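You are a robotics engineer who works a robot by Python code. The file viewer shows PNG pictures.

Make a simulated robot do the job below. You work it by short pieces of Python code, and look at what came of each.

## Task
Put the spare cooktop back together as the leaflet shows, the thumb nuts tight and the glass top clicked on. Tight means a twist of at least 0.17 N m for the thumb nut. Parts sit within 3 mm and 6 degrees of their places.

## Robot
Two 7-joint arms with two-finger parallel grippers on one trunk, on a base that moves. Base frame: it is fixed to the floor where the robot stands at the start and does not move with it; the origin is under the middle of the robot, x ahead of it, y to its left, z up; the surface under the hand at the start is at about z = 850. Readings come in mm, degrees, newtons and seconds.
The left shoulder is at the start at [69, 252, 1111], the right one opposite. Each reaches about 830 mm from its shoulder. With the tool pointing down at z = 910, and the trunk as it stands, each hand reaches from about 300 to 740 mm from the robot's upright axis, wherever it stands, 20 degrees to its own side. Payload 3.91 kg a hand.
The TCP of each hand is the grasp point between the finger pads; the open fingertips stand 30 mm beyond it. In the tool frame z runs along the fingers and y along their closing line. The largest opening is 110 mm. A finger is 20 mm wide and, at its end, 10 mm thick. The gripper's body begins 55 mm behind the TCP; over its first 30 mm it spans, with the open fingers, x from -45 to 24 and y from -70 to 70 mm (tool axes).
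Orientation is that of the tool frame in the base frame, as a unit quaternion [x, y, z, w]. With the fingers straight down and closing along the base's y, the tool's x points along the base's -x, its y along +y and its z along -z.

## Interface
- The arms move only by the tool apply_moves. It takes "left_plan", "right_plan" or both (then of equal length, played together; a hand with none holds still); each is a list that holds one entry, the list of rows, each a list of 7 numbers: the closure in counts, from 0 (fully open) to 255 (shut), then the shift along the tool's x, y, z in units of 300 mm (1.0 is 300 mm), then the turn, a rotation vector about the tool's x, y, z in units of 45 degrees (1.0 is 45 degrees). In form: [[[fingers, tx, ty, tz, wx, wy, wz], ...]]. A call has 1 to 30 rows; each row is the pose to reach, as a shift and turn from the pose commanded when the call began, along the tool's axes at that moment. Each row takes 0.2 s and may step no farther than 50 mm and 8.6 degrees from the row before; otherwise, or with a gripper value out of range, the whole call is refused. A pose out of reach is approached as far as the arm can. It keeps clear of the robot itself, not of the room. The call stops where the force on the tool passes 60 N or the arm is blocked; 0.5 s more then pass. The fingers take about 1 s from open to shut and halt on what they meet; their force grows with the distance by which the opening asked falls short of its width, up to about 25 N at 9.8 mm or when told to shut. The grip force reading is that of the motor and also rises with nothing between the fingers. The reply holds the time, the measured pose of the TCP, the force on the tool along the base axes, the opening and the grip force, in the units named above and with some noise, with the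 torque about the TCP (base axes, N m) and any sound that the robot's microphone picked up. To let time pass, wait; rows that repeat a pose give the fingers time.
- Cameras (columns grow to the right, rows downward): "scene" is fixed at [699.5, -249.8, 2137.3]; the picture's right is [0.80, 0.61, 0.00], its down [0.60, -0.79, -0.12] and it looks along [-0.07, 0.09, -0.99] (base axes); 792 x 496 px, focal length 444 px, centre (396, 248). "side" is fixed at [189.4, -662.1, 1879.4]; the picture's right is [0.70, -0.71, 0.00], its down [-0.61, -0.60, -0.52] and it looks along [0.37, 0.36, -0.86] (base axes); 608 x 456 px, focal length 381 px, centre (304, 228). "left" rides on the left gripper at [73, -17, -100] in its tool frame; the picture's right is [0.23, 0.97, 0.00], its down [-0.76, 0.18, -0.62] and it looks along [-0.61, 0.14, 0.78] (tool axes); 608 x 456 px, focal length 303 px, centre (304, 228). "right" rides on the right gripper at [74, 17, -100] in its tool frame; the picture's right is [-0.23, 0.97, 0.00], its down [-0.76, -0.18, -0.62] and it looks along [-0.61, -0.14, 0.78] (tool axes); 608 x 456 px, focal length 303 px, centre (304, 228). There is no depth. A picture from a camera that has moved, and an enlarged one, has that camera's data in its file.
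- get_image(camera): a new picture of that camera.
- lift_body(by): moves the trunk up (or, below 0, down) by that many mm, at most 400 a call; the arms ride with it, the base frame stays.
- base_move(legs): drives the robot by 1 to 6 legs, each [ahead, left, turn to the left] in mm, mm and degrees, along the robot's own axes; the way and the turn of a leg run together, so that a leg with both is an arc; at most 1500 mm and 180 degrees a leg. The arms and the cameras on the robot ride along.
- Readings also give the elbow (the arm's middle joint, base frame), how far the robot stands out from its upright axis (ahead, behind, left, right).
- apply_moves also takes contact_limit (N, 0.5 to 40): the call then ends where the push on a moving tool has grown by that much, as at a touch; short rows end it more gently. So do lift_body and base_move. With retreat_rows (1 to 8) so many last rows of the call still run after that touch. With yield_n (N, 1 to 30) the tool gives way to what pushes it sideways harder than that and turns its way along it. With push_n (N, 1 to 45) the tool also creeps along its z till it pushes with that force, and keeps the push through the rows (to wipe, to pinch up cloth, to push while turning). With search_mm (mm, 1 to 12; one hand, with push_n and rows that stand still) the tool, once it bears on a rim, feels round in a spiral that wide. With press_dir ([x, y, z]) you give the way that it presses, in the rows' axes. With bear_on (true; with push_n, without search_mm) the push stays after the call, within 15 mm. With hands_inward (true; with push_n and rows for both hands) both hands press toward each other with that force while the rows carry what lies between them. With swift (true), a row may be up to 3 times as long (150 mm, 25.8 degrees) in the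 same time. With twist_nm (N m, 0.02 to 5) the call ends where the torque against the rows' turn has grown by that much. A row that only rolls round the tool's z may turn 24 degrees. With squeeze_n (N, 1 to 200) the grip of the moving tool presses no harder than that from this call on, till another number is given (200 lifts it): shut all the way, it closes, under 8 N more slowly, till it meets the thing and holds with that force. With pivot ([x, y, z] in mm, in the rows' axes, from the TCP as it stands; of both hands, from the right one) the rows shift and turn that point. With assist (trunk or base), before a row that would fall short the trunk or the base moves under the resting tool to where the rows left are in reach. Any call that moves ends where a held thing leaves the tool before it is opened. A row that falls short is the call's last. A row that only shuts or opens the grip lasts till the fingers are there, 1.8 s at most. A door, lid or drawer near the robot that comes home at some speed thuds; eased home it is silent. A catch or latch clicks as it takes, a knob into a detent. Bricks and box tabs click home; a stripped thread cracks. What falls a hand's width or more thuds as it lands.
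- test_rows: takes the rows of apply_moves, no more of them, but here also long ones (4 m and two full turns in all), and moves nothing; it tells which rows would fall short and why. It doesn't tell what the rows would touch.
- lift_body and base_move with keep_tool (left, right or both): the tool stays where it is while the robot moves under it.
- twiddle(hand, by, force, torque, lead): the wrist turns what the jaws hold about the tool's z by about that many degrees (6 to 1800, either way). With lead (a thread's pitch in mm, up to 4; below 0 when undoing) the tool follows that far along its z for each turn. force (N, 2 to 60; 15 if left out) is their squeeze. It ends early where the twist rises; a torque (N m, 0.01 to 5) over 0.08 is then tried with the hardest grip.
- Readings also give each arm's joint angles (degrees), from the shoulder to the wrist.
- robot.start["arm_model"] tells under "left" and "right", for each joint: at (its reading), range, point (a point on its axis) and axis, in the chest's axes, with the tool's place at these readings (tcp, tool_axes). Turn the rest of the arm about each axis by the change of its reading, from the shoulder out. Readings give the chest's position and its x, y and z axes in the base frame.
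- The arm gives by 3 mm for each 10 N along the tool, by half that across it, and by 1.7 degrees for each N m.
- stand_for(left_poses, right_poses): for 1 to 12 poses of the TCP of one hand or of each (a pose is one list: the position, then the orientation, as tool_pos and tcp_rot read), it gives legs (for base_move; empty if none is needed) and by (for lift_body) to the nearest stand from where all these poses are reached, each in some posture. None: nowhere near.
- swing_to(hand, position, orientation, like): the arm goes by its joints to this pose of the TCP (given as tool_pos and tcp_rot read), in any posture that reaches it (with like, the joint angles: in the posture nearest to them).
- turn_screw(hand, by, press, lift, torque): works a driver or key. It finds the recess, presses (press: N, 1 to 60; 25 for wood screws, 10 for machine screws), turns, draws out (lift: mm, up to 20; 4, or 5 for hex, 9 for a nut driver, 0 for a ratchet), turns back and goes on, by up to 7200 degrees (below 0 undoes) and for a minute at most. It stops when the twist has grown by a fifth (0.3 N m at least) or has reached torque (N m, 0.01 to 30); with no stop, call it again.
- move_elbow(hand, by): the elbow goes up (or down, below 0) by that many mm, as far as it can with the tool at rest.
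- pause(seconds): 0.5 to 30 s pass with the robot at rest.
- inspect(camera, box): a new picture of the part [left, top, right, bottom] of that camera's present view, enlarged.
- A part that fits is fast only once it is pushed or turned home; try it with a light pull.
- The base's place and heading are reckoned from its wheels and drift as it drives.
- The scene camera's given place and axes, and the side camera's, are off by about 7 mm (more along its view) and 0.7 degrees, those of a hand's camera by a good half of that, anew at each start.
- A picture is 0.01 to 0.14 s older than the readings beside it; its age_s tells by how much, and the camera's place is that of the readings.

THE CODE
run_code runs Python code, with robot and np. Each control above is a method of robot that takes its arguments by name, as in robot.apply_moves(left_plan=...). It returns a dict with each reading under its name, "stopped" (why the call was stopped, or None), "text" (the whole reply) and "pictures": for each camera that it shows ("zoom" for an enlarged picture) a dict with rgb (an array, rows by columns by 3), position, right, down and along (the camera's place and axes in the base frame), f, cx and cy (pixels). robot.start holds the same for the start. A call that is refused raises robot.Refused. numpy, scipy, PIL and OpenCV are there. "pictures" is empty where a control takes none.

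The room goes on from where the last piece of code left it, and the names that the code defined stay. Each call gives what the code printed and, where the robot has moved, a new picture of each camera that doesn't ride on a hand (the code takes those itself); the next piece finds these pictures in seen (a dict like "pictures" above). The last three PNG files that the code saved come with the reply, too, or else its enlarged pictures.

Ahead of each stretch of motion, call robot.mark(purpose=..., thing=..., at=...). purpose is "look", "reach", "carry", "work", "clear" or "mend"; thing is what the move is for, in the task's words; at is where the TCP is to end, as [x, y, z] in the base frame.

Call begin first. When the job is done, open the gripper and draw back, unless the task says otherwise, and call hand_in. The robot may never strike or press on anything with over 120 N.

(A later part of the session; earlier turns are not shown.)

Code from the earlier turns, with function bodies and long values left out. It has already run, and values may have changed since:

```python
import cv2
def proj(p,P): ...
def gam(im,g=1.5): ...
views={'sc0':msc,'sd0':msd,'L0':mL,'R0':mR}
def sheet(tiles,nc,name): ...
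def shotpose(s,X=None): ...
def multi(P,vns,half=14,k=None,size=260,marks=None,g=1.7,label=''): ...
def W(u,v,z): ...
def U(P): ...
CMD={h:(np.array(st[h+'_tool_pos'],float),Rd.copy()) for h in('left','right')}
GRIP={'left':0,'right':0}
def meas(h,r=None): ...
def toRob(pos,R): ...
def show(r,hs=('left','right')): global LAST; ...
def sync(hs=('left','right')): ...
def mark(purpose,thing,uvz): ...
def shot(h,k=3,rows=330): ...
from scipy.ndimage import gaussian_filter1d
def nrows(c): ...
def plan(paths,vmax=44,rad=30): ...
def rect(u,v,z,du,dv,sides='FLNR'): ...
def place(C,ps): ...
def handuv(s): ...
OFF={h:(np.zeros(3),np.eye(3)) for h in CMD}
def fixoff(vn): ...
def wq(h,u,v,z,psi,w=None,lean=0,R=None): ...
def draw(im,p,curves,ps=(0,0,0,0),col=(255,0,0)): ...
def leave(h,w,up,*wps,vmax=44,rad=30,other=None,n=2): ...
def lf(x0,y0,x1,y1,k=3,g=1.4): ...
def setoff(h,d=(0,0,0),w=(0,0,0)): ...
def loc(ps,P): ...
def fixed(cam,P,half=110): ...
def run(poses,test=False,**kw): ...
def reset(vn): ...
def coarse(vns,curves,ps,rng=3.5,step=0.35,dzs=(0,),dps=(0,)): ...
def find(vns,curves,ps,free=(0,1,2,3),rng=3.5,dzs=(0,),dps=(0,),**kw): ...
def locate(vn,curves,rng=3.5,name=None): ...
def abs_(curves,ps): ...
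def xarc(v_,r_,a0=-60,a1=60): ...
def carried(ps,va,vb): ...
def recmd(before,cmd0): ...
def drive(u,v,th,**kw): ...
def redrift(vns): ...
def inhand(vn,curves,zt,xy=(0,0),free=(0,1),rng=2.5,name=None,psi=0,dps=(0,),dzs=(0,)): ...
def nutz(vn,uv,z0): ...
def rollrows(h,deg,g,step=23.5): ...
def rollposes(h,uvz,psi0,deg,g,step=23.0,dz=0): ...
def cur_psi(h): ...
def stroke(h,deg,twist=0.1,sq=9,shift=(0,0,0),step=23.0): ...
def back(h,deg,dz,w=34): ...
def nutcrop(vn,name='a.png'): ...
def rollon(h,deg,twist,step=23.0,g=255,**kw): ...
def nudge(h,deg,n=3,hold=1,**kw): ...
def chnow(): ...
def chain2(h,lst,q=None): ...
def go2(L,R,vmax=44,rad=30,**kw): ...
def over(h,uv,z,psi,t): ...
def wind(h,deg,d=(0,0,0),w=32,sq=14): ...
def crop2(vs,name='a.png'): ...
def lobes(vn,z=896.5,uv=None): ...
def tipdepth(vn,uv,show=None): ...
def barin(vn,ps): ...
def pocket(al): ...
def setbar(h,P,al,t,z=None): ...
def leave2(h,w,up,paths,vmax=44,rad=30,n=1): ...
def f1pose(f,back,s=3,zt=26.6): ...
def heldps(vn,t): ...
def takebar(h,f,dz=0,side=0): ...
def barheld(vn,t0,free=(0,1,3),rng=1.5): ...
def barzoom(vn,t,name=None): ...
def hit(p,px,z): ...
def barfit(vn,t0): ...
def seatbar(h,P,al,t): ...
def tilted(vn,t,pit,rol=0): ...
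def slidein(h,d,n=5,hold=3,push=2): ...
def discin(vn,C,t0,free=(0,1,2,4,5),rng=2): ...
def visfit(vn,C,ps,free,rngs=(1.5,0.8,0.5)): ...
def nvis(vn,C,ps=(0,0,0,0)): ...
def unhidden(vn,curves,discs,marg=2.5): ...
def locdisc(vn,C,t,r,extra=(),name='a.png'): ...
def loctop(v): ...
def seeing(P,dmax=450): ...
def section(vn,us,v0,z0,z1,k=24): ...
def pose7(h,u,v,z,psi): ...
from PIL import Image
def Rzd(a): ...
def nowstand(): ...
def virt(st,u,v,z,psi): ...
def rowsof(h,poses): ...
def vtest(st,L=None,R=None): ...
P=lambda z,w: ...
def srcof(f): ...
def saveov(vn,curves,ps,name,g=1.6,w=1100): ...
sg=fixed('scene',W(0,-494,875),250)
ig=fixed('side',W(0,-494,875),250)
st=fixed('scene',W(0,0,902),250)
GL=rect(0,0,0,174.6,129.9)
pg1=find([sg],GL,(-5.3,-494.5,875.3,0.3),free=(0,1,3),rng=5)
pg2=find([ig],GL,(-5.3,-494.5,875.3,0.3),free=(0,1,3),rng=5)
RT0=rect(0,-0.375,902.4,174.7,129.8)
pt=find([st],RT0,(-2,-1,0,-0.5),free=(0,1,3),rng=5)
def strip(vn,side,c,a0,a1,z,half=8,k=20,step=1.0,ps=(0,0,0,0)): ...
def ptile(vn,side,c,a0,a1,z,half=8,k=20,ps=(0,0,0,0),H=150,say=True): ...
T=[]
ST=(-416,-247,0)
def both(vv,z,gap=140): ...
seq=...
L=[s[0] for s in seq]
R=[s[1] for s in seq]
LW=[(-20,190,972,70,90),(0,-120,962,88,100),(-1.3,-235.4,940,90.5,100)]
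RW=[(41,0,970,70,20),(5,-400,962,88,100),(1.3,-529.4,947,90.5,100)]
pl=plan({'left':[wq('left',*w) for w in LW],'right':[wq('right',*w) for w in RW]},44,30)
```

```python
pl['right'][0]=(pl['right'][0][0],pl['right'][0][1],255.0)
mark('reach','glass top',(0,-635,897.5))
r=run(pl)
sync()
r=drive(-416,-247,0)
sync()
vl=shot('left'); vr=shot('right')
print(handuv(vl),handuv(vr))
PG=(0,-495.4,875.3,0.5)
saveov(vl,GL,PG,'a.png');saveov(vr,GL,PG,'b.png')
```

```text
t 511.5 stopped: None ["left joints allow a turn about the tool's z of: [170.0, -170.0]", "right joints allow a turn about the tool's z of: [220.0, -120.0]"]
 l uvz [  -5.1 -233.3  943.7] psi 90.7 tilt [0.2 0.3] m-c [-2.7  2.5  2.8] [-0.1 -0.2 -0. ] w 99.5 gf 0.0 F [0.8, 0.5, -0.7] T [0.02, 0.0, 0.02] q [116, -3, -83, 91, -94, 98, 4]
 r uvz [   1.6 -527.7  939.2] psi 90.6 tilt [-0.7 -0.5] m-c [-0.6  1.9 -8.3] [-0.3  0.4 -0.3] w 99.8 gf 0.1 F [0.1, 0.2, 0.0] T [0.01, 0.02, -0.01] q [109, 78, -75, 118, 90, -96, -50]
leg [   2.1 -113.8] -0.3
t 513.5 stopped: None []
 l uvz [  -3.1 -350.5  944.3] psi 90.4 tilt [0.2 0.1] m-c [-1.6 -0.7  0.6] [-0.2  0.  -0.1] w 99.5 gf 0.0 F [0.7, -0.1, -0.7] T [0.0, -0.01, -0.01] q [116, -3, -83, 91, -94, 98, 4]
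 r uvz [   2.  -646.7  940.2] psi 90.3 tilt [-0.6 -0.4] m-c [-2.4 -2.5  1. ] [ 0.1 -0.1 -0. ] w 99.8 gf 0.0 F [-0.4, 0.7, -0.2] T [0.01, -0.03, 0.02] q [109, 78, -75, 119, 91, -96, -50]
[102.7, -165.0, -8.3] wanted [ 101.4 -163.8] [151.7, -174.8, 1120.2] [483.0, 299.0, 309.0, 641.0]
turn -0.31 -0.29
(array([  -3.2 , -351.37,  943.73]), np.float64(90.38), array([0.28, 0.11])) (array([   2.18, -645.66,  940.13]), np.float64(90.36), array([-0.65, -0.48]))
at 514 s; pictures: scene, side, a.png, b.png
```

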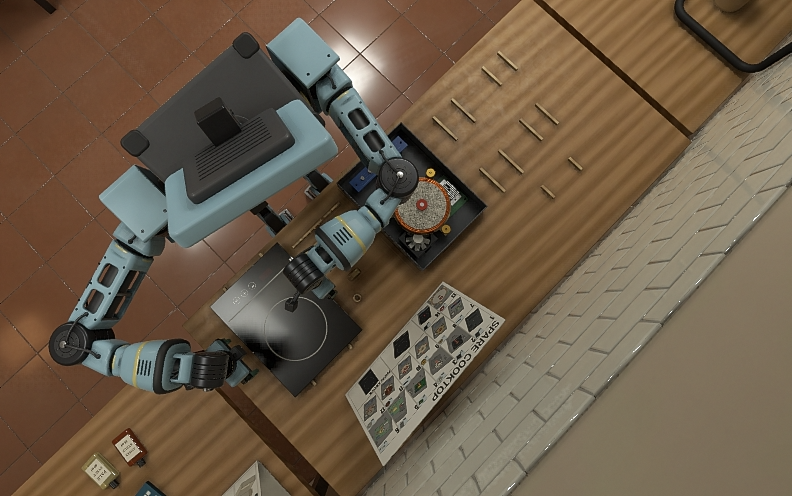

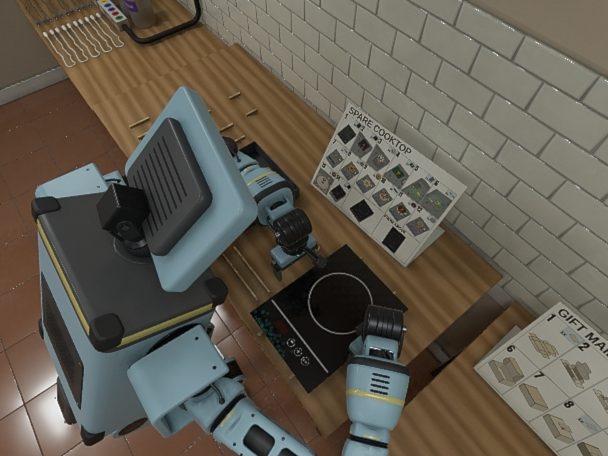

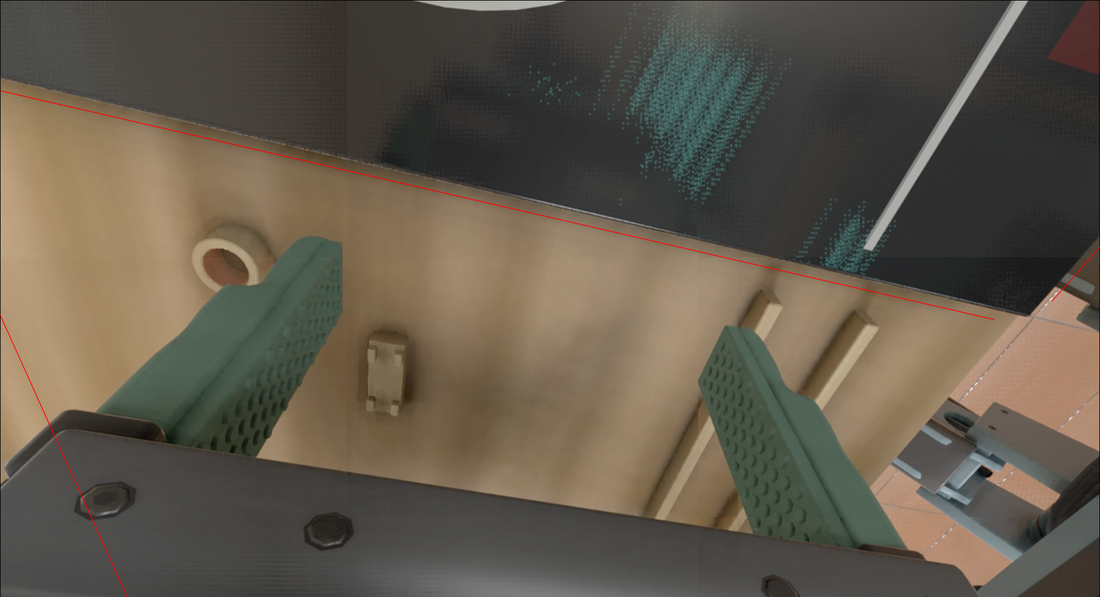

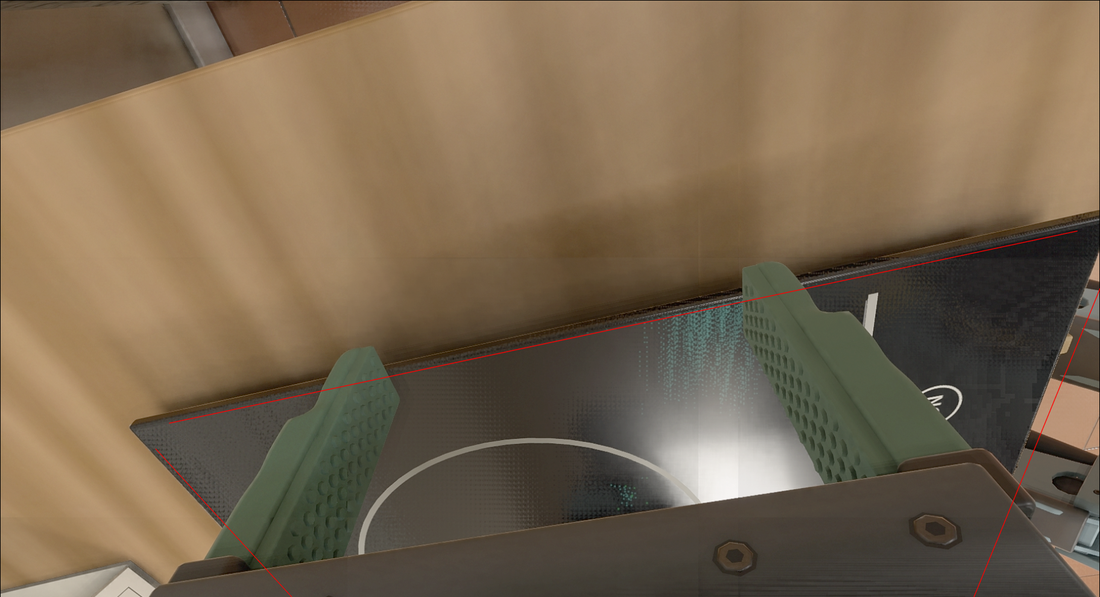

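```python
pg0=(-5.3,-494.6,875.3,0.0)
# ring from the scene view
def ringprof(vn,ps,c,r,z=0,angs=range(0,360,30),half=6,k=20):
    out=[]
    for a in angs:
        d=np.arange(-half,half,1/k)+r; aa=np.radians(a+np.linspace(-4,4,15))
        D,A=np.meshgrid(d,aa); C=np.stack([c[0]+D*np.cos(A),c[1]+D*np.sin(A),np.full_like(D,z)],-1)
        uv=proj(views[vn],place(C.reshape(-1,3),ps)).reshape(D.shape+(2,))-0.5
        pr=cv2.remap(views[vn]['rgb'],uv[...,0].astype(np.float32),uv[...,1].astype(np.float32),cv2.INTER_CUBIC).astype(float).mean((0,2))
        g=gaussian_filter1d(pr,3,order=1); out.append((a,d[g.argmax()],d[g.argmin()],g.max()))
    return np.array(out)
for vn,ps in((sg,pg0),(ig,(-6.03,-495.32,875.3,-0.04))):
    o=ringprof(vn,ps,(40,0),87.5); o=o[o[:,3]>0.8]; a=np.radians(o[:,0]); A=np.c_[np.ones(len(a)),np.cos(a),np.sin(a)]
    print(vn,len(o),np.linalg.lstsq(A,o[:,1],rcond=None)[0].round(2),np.linalg.lstsq(A,o[:,2],rcond=None)[0].round(2))
    T=[ptile(vn,'u',-105,a0,a0+40,0,ps=ps,half=12) for a0 in(-100,60)]
T=[]
for a in [('v',130,-160,-120),('v',130,-60,-20),('v',130,60,110),('u',-175,60,120)]: T.append(ptile(vl,*a,0,ps=PG,half=10,k=16))
for a in [('v',-130,-160,-120),('v',-130,-30,30),('v',-130,120,165),('u',175,-125,-70),('u',-175,-120,-50)]: T.append(ptile(vr,*a,0,ps=PG,half=10,k=16))
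sheet(T,4,'a.png')
TILES=[]
T=multi(W(174,-624,872),[vr],half=16,size=560,g=2.0)
T=multi(W(-174,-367,875),[vl],half=16,size=560,g=2.0)
sheet(TILES,2,'b.png')
```

```text
sc181 12 [86.21 -0.88 -1.01] [87.86  0.42  0.44]
sc181 u -105 (-100, -60) [('-107.35', '-0.5'), ('-104.95', '-0.2'), ('-104.25', '+0.9'), ('-103.50', '-0.2')]
sc181 u -105 (60, 100) [('-108.05', '-0.3'), ('-107.25', '+2.1'), ('-106.25', '-0.1'), ('-104.25', '-0.8'), ('-103.45', '-1.2'), ('-102.60', '+0.2')]
si182 12 [85.65  0.33  0.2 ] [88.52  0.46  0.27]
si182 u -105 (-100, -60) [('-107.60', '-0.7'), ('-106.90', '+4.1'), ('-105.75', '-0.1'), ('-102.80', '-3.0'), ('-102.05', '+0.4')]
si182 u -105 (60, 100) [('-107.65', '-0.6'), ('-106.90', '+3.8'), ('-105.60', '-0.1'), ('-102.70', '-2.9'), ('-101.90', '+0.4')]
L184 v 130 (-160, -120) [('122.19', '-0.1'), ('122.75', '+0.1'), ('125.50', '+5.0'), ('126.06', '-3.2'), ('126.50', '+2.7')]
L184 v 130 (-60, -20) [('125.12', '-0.4'), ('125.56', '+3.6'), ('126.06', '-2.8'), ('126.50', '+2.6'), ('127.75', '+0.1'), ('129.12', '+0.1'), ('130.44', '+0.1')]
L184 v 130 (60, 110) [('125.25', '-0.3'), ('125.75', '+0.6'), ('126.50', '+2.1'), ('126.88', '-1.6'), ('127.62', '+0.3'), ('128.88', '+0.3'), ('129.38', '+0.2'), ('130.00', '+0.2'), ('130.56', '+0.2')]
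L184 u -175 (60, 120) [('-184.44', '+0.2'), ('-183.38', '+0.1'), ('-181.38', '+0.1'), ('-180.38', '+0.1'), ('-179.38', '+0.2'), ('-178.31', '+0.1'), ('-176.38', '+0.1'), ('-174.06', '+0.6'), ('-173.50', '-0.6'), ('-172.94', '+0.2'), ('-172.31', '+0.1'), ('-171.38', '-1.9'), ('-169.31', '+0.1')]
R185 v -130 (-160, -120) [('-139.69', '-0.3'), ('-139.00', '-0.1'), ('-138.25', '-0.2'), ('-136.62', '-0.2'), ('-135.75', '+0.5'), ('-135.31', '-3.7'), ('-134.94', '+0.6'), ('-134.38', '-0.1'), ('-134.00', '+0.4'), ('-133.56', '-1.2'), ('-133.00', '+1.4'), ('-132.50', '+1.3'), ('-131.88', '-2.2'), ('-131.44', '+0.7'), ('-130.69', '-1.7'), ('-130.19', '+0.1'), ('-129.75', '+0.1')]
R185 v -130 (-30, 30) [('-139.75', '-0.5'), ('-138.19', '-0.6'), ('-136.38', '-0.7'), ('-135.75', '-0.4'), ('-135.38', '+2.8'), ('-134.94', '-3.1'), ('-134.50', '+0.5'), ('-133.50', '+1.2'), ('-132.94', '+0.4'), ('-132.56', '-0.3'), ('-132.19', '+0.5'), ('-131.88', '-1.1'), ('-131.38', '-0.3'), ('-131.06', '+0.7'), ('-130.44', '+0.7')]
R185 v -130 (120, 165) [('-139.81', '-0.2'), ('-139.12', '-0.2'), ('-138.06', '-0.5'), ('-137.44', '-0.2'), ('-136.06', '-0.3'), ('-135.38', '-0.4'), ('-134.94', '+2.6'), ('-134.50', '-3.6'), ('-134.06', '+0.7'), ('-132.81', '-0.5'), ('-131.94', '+0.7'), ('-131.44', '-0.2'), ('-130.94', '+0.4'), ('-130.00', '+0.4')]
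R185 u 175 (-125, -70) [('168.19', '-0.2'), ('170.50', '-0.1'), ('171.06', '+0.1'), ('171.88', '-0.3'), ('172.50', '+0.2'), ('173.25', '-0.2'), ('175.62', '-0.2'), ('176.19', '+0.2'), ('176.75', '-0.5'), ('177.25', '+3.0'), ('177.94', '-0.6')]
R185 u -175 (-120, -50) [('-183.62', '+0.1'), ('-181.94', '+0.1'), ('-181.25', '+0.1'), ('-180.50', '+0.2'), ('-180.25', '+0.1'), ('-178.62', '+0.2'), ('-177.94', '+0.1'), ('-177.56', '+0.2'), ('-176.31', '+0.1'), ('-175.25', '+0.1'), ('-175.00', '+0.1'), ('-173.31', '+0.1'), ('-172.12', '+0.6'), ('-171.62', '+0.1'), ('-170.25', '+0.4'), ('-169.81', '-2.8'), ('-169.06', '-2.6')]
Traceback (most recent call last):
  File "code212", line 23, in <module>
    sheet(TILES,2,'b.png')
    ~~~~~^^^^^^^^^^^^^^^^^
  File "code8", line 50, in sheet
    Image.fromarray(np.vstack([np.hstack([np.pad(t,((2,2),(4,4),(0,0))) for t in tiles[i:i+nc]]) for i in range(0,len(tiles),nc)])).save(name)
                                          ~~~~~~^^^^^^^^^^^^^^^^^^^^^^^
ValueError: operands could not be broadcast together with remapped shapes [original->remapped]: (3,2)  and requested shape (1,2)
at 514 s; pictures: a.png
```

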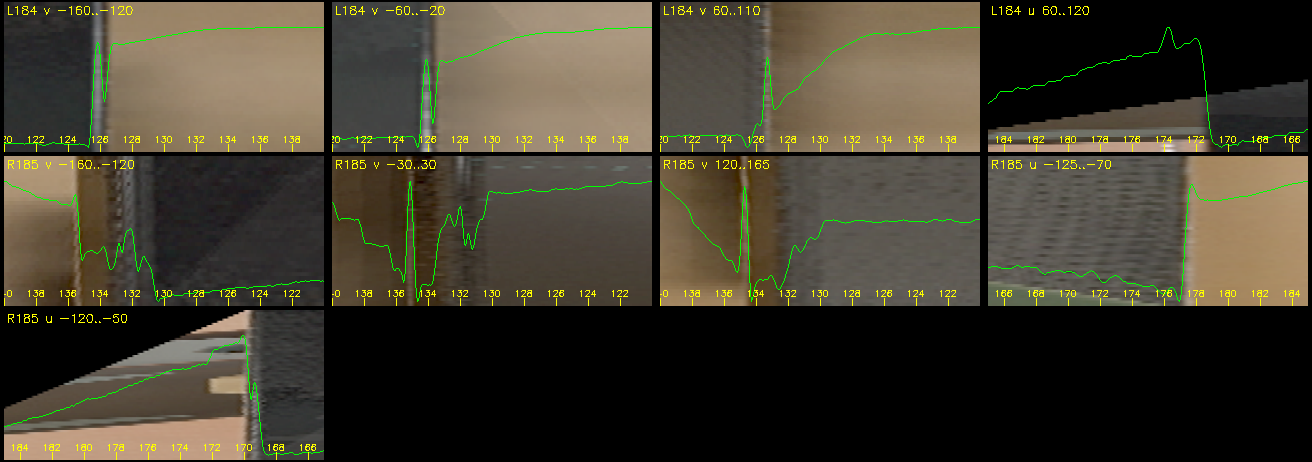

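```python
a=robot.inspect(camera='right',box=[55,205,135,265])['pictures']['zoom']['rgb']
b=robot.inspect(camera='right',box=[385,130,505,220])['pictures']['zoom']['rgb']
c=robot.inspect(camera='left',box=[110,115,230,205])['pictures']['zoom']['rgb']
d=robot.inspect(camera='left',box=[365,165,485,255])['pictures']['zoom']['rgb']
sheet([gam(a,2.0),gam(b,1.5),gam(c,1.5),gam(d,1.5)],2,'a.png')
s=fixed('side',W(0,-380,910),90); s2=fixed('scene',W(0,-640,910),100)
Image.fromarray(gam(views[s]['rgb'],1.5)).resize((800,800)).save('b.png');Image.fromarray(gam(views[s2]['rgb'],1.5)).resize((800,800)).save('c.png')
```

```text
at 514 s; pictures: a.png, b.png, c.png
```

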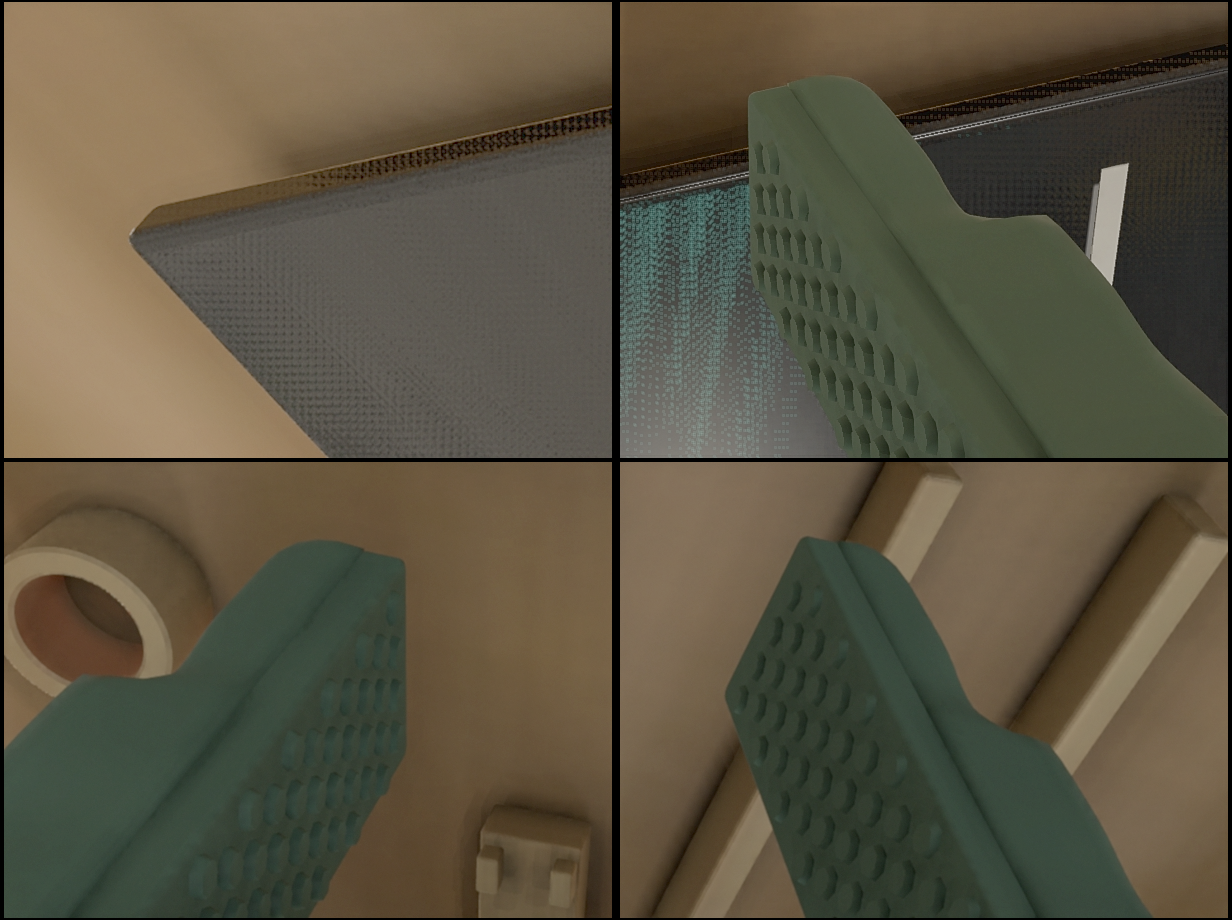

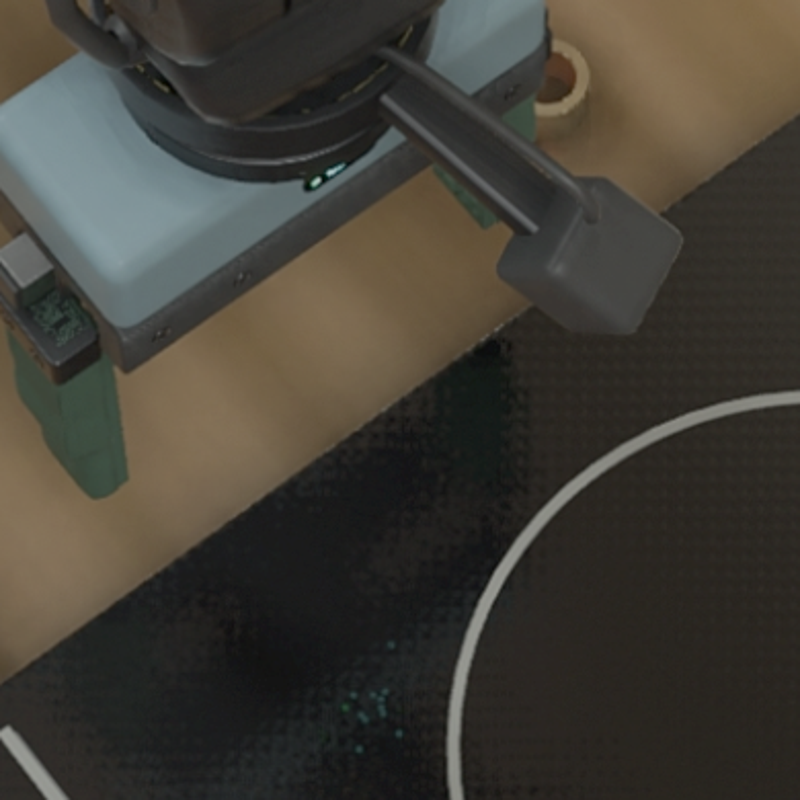

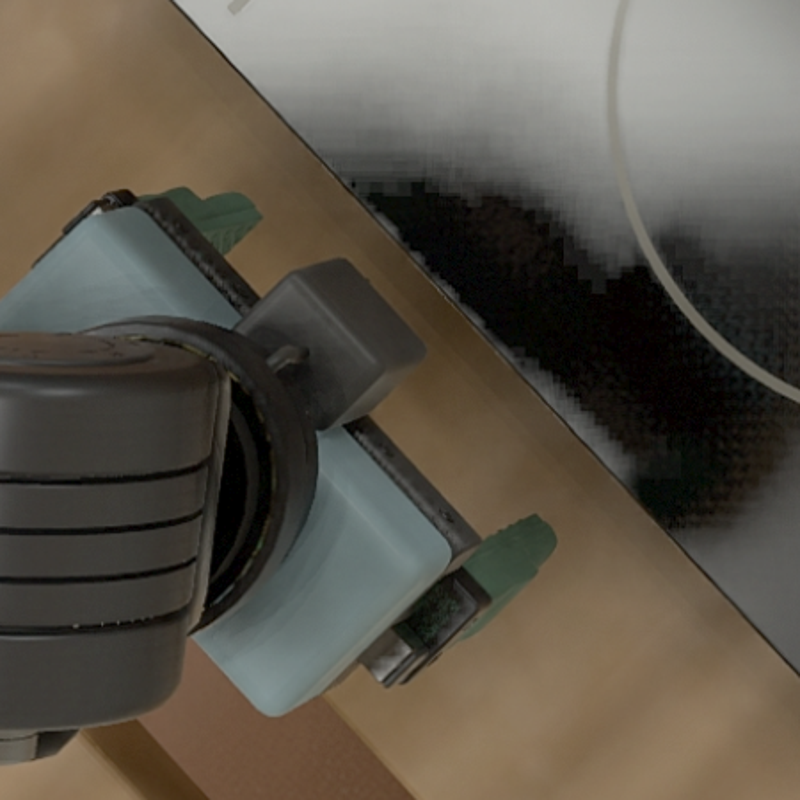

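```python
def padview(vn,y,k=10):
    p,R=shotpose(vn.lower()); xs=np.arange(-20,20,1/k); zs=np.arange(-25,38,1/k); X,Z=np.meshgrid(xs,zs)
    Pw=np.stack([X,np.full_like(X,y),Z],-1).reshape(-1,3)@R.T+p
    uv=proj(views[vn],Pw).reshape(X.shape+(2,))-0.5
    t=gam(cv2.remap(views[vn]['rgb'],uv[...,0].astype(np.float32),uv[...,1].astype(np.float32),cv2.INTER_CUBIC),1.7).copy()
    for x in(-10,10): cv2.line(t,(int((x+20)*k),0),(int((x+20)*k),t.shape[0]),(255,0,0),1)
    for z in(0,10,20,30): cv2.line(t,(0,int((z+25)*k)),(30,int((z+25)*k)),(255,255,0),1)
    cv2.line(t,(0,55*k),(t.shape[1],55*k),(255,0,0),1)
    return t
sheet([padview(vl,49.75,8),padview(vl,-49.75,8),padview(vr,49.9,8),padview(vr,-49.9,8)],4,'a.png')
```

```text
at 514 s; pictures: a.png
```

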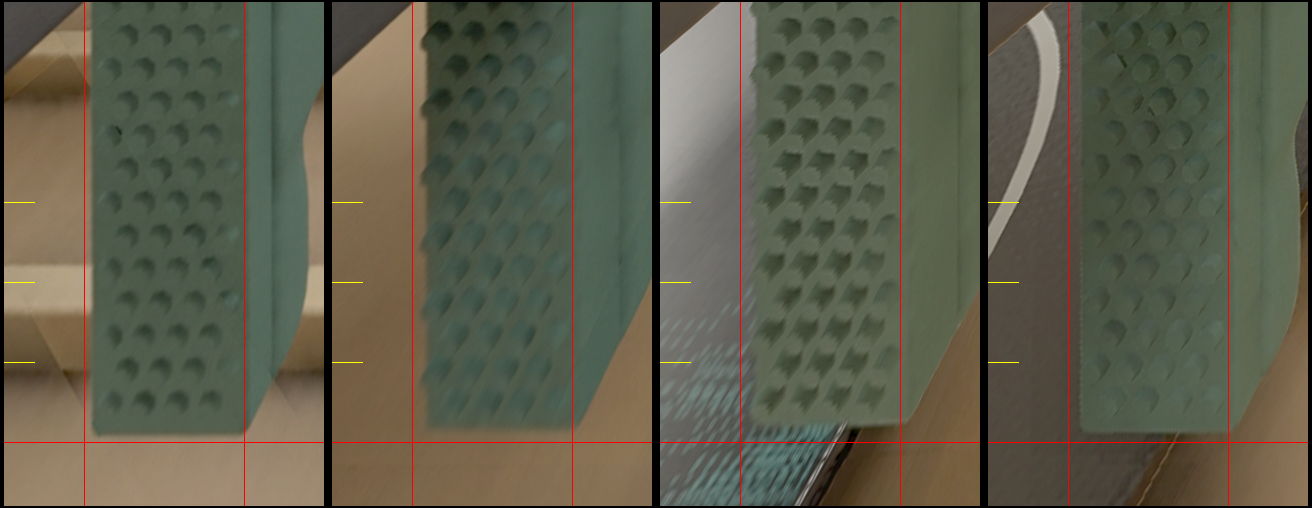

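```python
fixoff(vl);fixoff(vr)
GC=np.array([3.0,-497.95]);GY=90.6
def gp(c,off,yaw=GY-90): 
    d=Rzd(yaw)@np.array([0,off,0]); return (c[0]+d[0],c[1]+d[1])
l=gp(GC,143.5);rr=gp(GC,-143.5)
mark('reach','glass top',(rr[0],rr[1]+4,896))
r=go2([(l[0],l[1]+1,915,GY),(l[0],l[1],896,GY)],[(rr[0],rr[1]-1,915,GY),(rr[0],rr[1],896,GY)],vmax=16,rad=8)
vl=shot('left'); vr=shot('right')
PG=(3.0,-497.95,875.3,0.6)
saveov(vl,GL,PG,'a.png');saveov(vr,GL,PG,'b.png')
print(handuv(vl),handuv(vr))
T=[]
for a in [('v',130,-130,-90),('v',130,-30,30),('v',130,80,110)]: T.append(ptile(vl,*a,0,ps=PG,half=10,k=16))
for a in [('v',-130,-130,-90),('v',-130,-30,30),('v',-130,120,165),('u',175,-125,-90)]: T.append(ptile(vr,*a,0,ps=PG,half=10,k=16))
sheet(T,4,'c.png')
```

```text
hand left (array([  -3.2 , -351.37,  943.73]), np.float64(90.38), array([0.28, 0.11])) off [-0.1  -0.88 -0.57] [ 0.01 -0.04 -0.01]
hand right (array([   2.18, -645.66,  940.13]), np.float64(90.36), array([-0.65, -0.48])) off [ 0.16  1.07 -0.07] [-0.11  0.03  0.06]
t 515.0 stopped: None ["left joints allow a turn about the tool's z of: [170.0, -170.0]", "right joints allow a turn about the tool's z of: [220.0, -120.0]"]
 l uvz [  -0.4 -355.2  896.5] psi 90.4 tilt [0.2 0.1] m-c [-2.2 -1.4 -0.1] [ 0.1 -0.3 -0.2] w 99.5 gf 0.0 F [0.1, 0.0, 0.2] T [-0.01, -0.02, 0.01] q [112, -3, -87, 89, -98, 94, 2]
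 r uvz [   3.  -642.   896.5] psi 90.4 tilt [-0.2 -0.3] m-c [-1.2  0.7  0.4] [-0.3  0.3 -0.1] w 99.8 gf 0.1 F [0.3, -1.2, 0.2] T [0.02, -0.03, 0.0] q [104, 77, -78, 119, 86, -90, -49]
(array([   0.19, -354.58,  896.2 ]), np.float64(90.4), array([0.28, 0.16])) (array([   2.83, -642.07,  896.17]), np.float64(90.39), array([-0.28, -0.28]))
L188 v 130 (-130, -90) [('120.50', '-1.5'), ('128.62', '+4.1'), ('129.12', '-2.1'), ('129.50', '+2.6')]
L188 v 130 (-30, 30) [('128.12', '-0.6'), ('128.56', '+5.2'), ('129.06', '-4.2'), ('129.44', '+3.2')]
L188 v 130 (80, 110) [('128.12', '-0.4'), ('129.25', '+2.3'), ('129.62', '-0.7'), ('131.25', '+0.1')]
R189 v -130 (-130, -90) [('-139.62', '-0.4'), ('-138.81', '-0.4'), ('-137.94', '-0.6'), ('-137.31', '-0.6'), ('-136.12', '-0.6'), ('-135.81', '+0.1'), ('-134.56', '-0.7'), ('-133.75', '+4.2'), ('-133.25', '-4.3'), ('-132.81', '+0.9'), ('-131.06', '+1.1'), ('-130.62', '-0.3'), ('-130.12', '+0.4'), ('-129.88', '-0.3'), ('-129.62', '+1.4'), ('-129.25', '-0.8'), ('-128.88', '-0.9'), ('-128.50', '+1.8'), ('-128.06', '-1.3'), ('-127.75', '-1.2'), ('-127.12', '+0.1'), ('-122.62', '+0.1'), ('-120.25', '+0.1')]
R189 v -130 (-30, 30) [('-138.31', '-0.6'), ('-137.94', '+0.2'), ('-137.62', '-0.7'), ('-137.25', '+0.2'), ('-136.31', '-0.8'), ('-135.94', '+0.2'), ('-134.56', '-0.8'), ('-133.69', '+4.2'), ('-133.06', '-5.0'), ('-132.69', '+0.6'), ('-131.31', '-0.1'), ('-130.75', '+1.8'), ('-129.69', '-1.0'), ('-129.38', '-1.1'), ('-129.00', '+1.4'), ('-128.75', '-0.6'), ('-128.38', '+1.9'), ('-127.62', '+1.2')]
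R189 v -130 (120, 165) [('-139.62', '-0.1'), ('-138.62', '-0.2'), ('-137.81', '-0.2'), ('-136.38', '-0.1'), ('-133.44', '+1.5'), ('-132.94', '-5.0'), ('-132.50', '+1.0'), ('-130.94', '+0.3'), ('-130.31', '+0.8'), ('-129.50', '+0.7'), ('-129.00', '-0.2'), ('-128.44', '+0.7'), ('-127.88', '-0.1'), ('-127.50', '+0.3'), ('-125.75', '-0.2'), ('-123.56', '-0.2'), ('-121.19', '-0.2'), ('-120.75', '+0.2')]
R189 u 175 (-125, -90) [('173.25', '-0.8'), ('173.81', '+3.2'), ('174.44', '-0.4')]
at 515 s; pictures: scene, side, a.png, b.png, c.png
```

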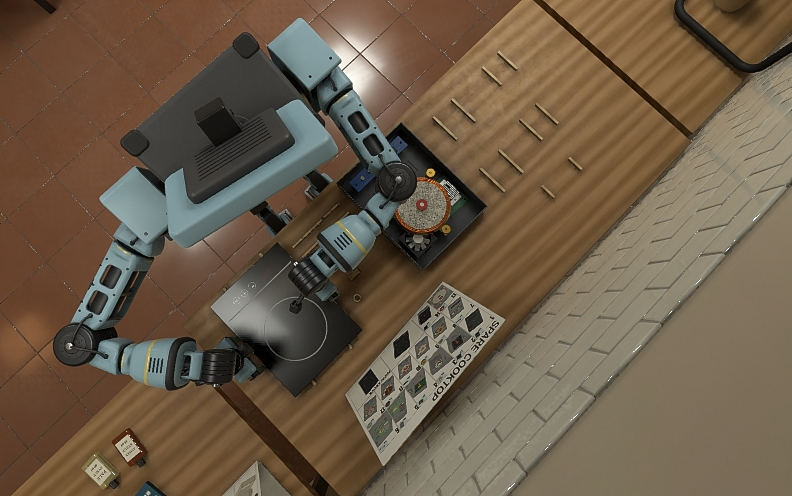

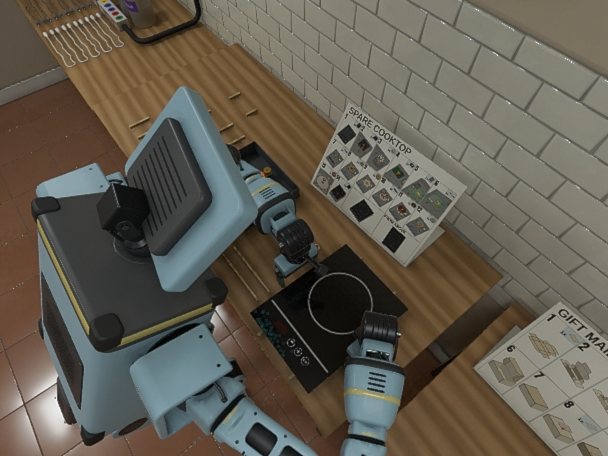

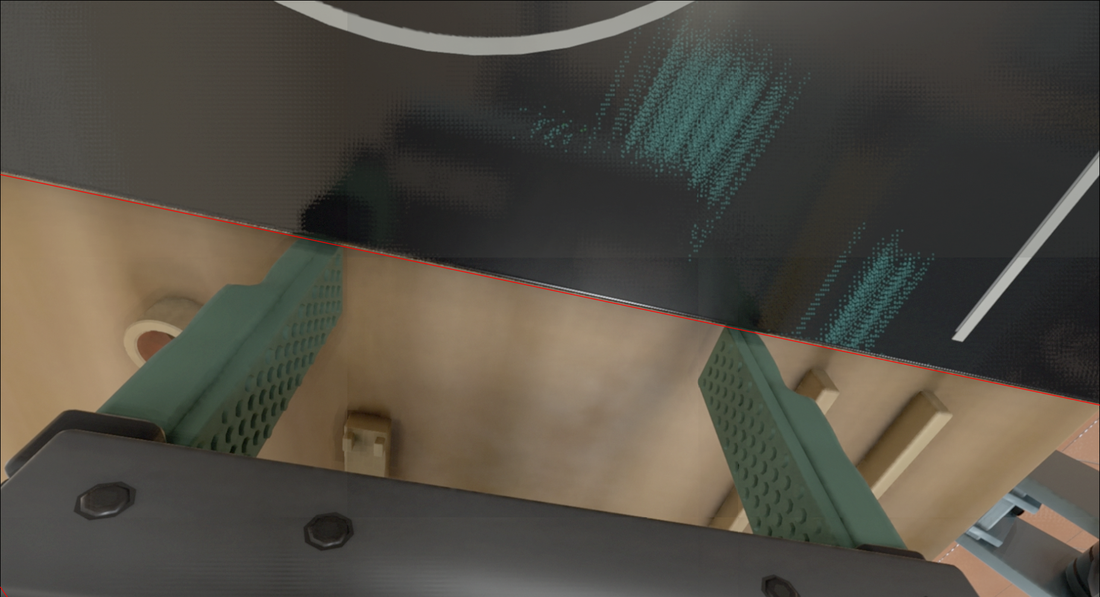

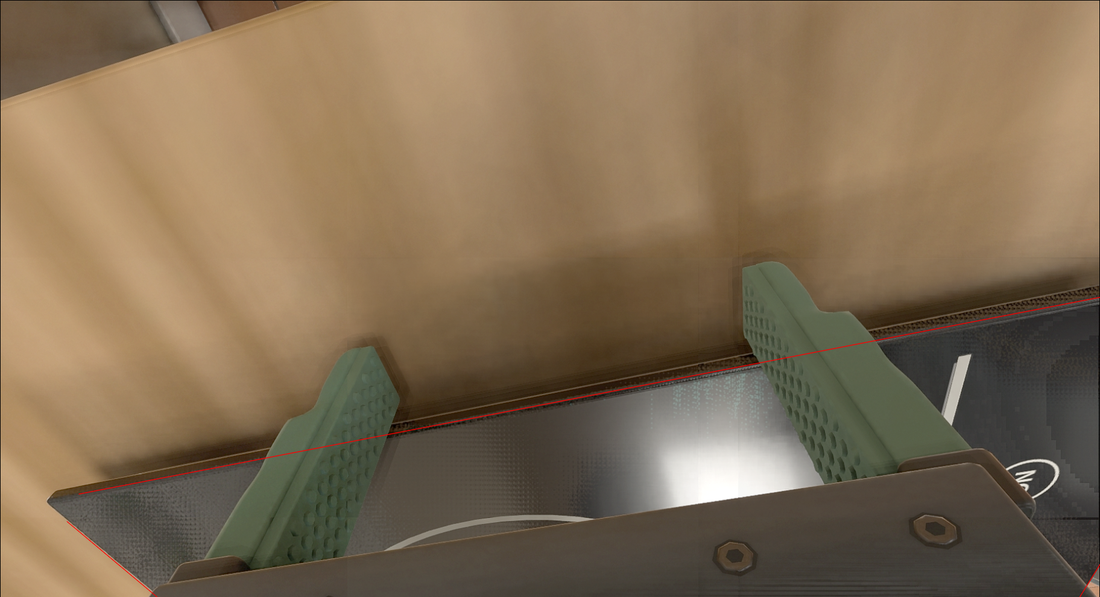

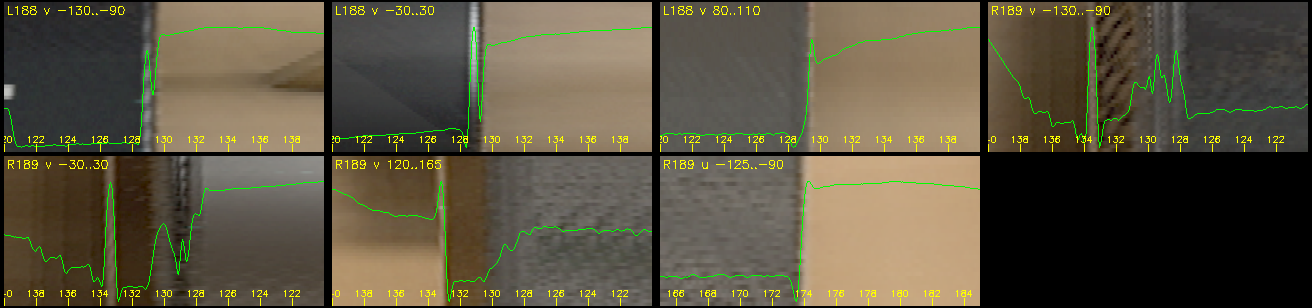

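```python
mark('reach','glass top',(4,-638,896))
g0=float(GRIP['left']);g1=float(GRIP['right'])
PIV=[-142.0,0.0,24.0]
r=robot.apply_moves(left_plan=[[[g0,0,0,0,0,0,0]]*8],right_plan=[[[g1,0,0,0,0,0,0]]*8],push_n=30,hands_inward=True,pivot=PIV)
show(r,['left','right']); print(r['left_mean force'],r['right_mean force'])
print([l for l in r['text'].split('\n') if not l.startswith(('left_','right_','chest','stands','robot x','trunk'))])
vl=shot('left'); vr=shot('right')
print(handuv(vl),handuv(vr))
saveov(vl,GL,PG,'a.png');saveov(vr,GL,PG,'b.png')
```

```text
t 516.8 stopped: None ["left joints allow a turn about the tool's z of: [170.0, -170.0]", "right joints allow a turn about the tool's z of: [210.0, -120.0]"]
 l uvz [   1.9 -358.9  896.6] psi 90.5 tilt [0.2 2.1] m-c [-0.5 -5.4  0. ] [ 2.  -0.6 -0.1] w 98.7 gf 0.2 F [-2.2, 32.7, 1.6] T [0.51, -0.65, -0.16] q [112, -5, -87, 86, -97, 95, 2]
 r uvz [   2.5 -636.5  895.8] psi 90.5 tilt [-0.3 -1.8] m-c [-0.9  6.2 -0.3] [-1.8  0.7  0. ] w 99.7 gf 0.0 F [-4.9, -28.8, 0.0] T [-0.64, -0.07, 0.22] q [104, 76, -77, 119, 85, -91, -48]
[-0.3, 24.2, 3.34] [-3.22, -22.07, 1.53]
['time: 516.8', "left joints allow a turn about the tool's z of: [170.0, -170.0]", "right joints allow a turn about the tool's z of: [210.0, -120.0]"]
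(array([   2.35, -359.07,  895.81]), np.float64(90.5), array([0.22, 1.97])) (array([   2.24, -637.35,  896.22]), np.float64(90.56), array([-0.35, -1.85]))
at 517 s; pictures: scene, side, a.png, b.png
```

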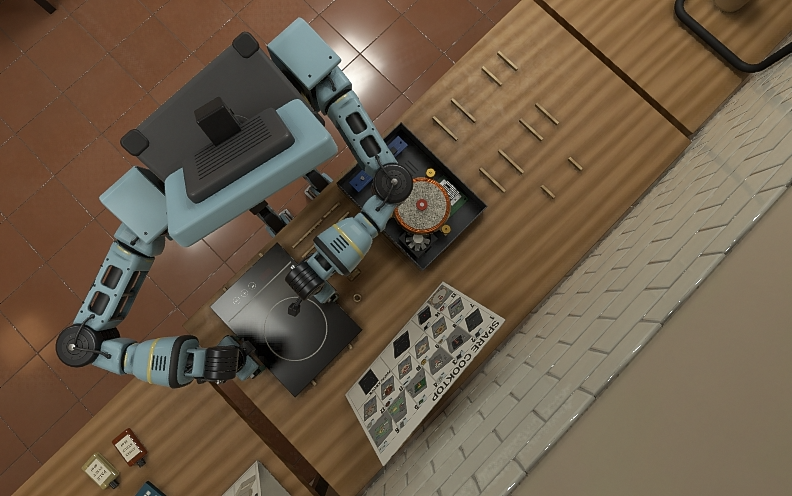

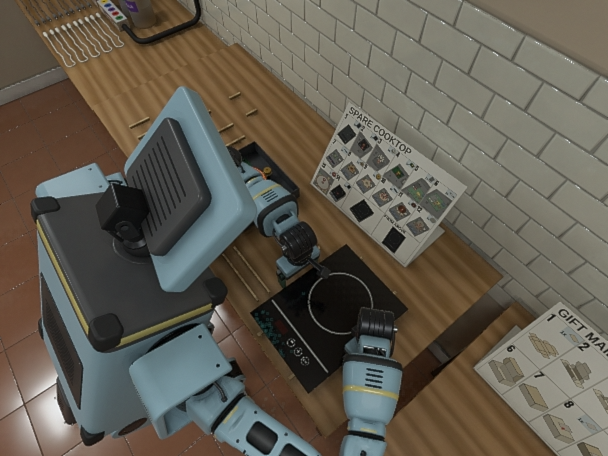

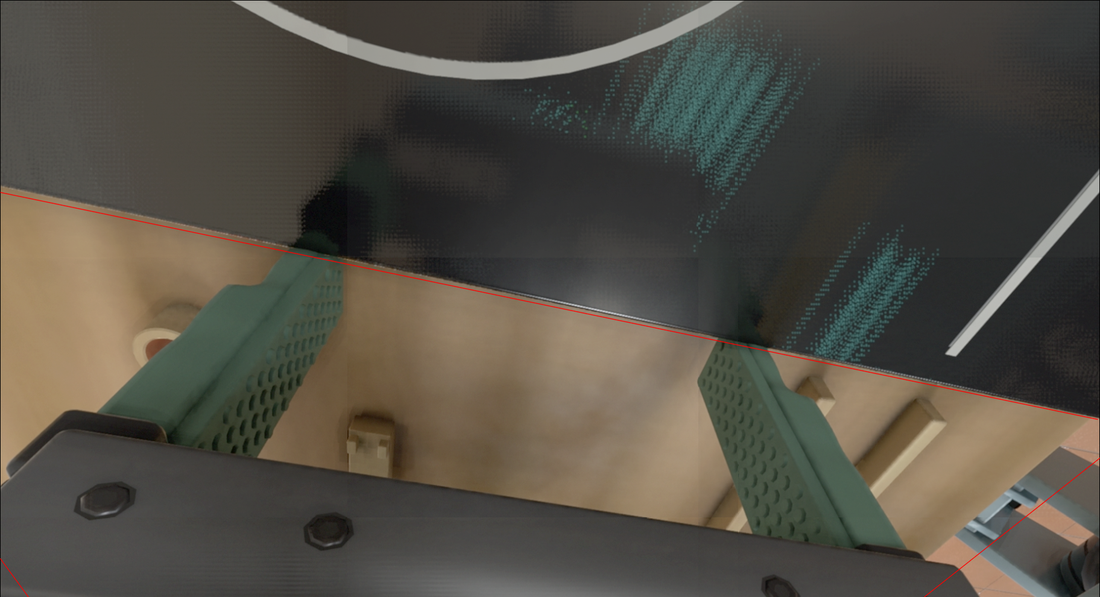

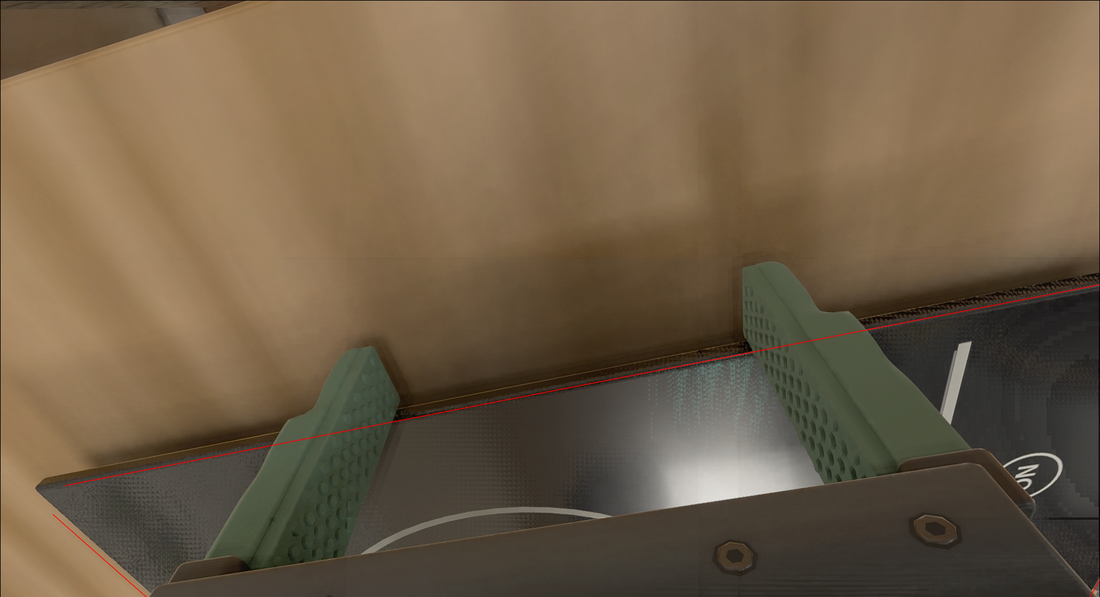

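```python
def carry(ds,push=30,yaws=None,**kw):
    """ds: list of shifts (du,dv,dz) of the glass in tray axes from the start of the call"""
    rows={}
    for h in('left','right'):
        R=CMD[h][1]; out=[]
        for i,d in enumerate(ds):
            dr=toRob(W(*d),np.eye(3))[0]-toRob(W(0,0,0),np.eye(3))[0]
            w=R.T@np.array([0,0,0 if yaws is None else yaws[i]])
            out.append([float(GRIP[h]),*map(float,R.T@dr/300),*map(float,w/45)])
        rows[h+'_plan']=[out]
    if kw.pop('test',False): return robot.test_rows(**rows)['text']
    if push: kw.update(push_n=push,hands_inward=True)
    r=robot.apply_moves(**rows,pivot=PIV,**kw)
    if yaws is not None:
        for h in('left','right'): CMD[h]=(CMD[h][0],Rzd(yaws[-1])@CMD[h][1])
    for h in('left','right'): CMD[h]=(meas(h,r)[0],CMD[h][1])
    show(r,['left','right']); print('mean',r.get('left_mean force'),r.get('right_mean force'))
    return r
vl0,vr0=vl,vr
mark('carry','glass top',(0,-139,930))
r=carry([(0,0,z) for z in(2,7,13,18,20,20,20)])
vl=shot('left'); vr=shot('right')
print(handuv(vl),handuv(vr))
PG2=(3.0,-497.95,875.3+18,0.6)
saveov(vl,GL,PG2,'a.png');saveov(vr,GL,PG2,'b.png')
```

```text
t 518.5 stopped: None ["left joints allow a turn about the tool's z of: [170.0, -170.0]", "right joints allow a turn about the tool's z of: [210.0, -120.0]"]
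 l uvz [   3.5 -359.7  910.1] psi 90.3 tilt [0.2 2.3] m-c [0. 0. 0.] [ 2.2 -0.5 -0.3] w 98.8 gf 0.0 F [4.6, 29.6, -4.9] T [0.59, -0.24, -0.24] q [114, -6, -86, 86, -96, 96, 2]
 r uvz [   4.6 -637.6  913.3] psi 90.3 tilt [-0.5 -2. ] m-c [0. 0. 0.] [-2.   0.8 -0.2] w 99.7 gf 0.0 F [-4.4, -30.4, -4.7] T [-0.66, 0.24, 0.22] q [105, 76, -76, 120, 86, -94, -47]
mean [4.13, 29.18, -4.83] [-3.85, -29.04, -4.52]
(array([   4.39, -360.15,  910.84]), np.float64(90.29), array([0.12, 2.25])) (array([   4.27, -637.47,  913.04]), np.float64(90.3), array([-0.42, -2.05]))
at 519 s; pictures: scene, side, a.png, b.png
```

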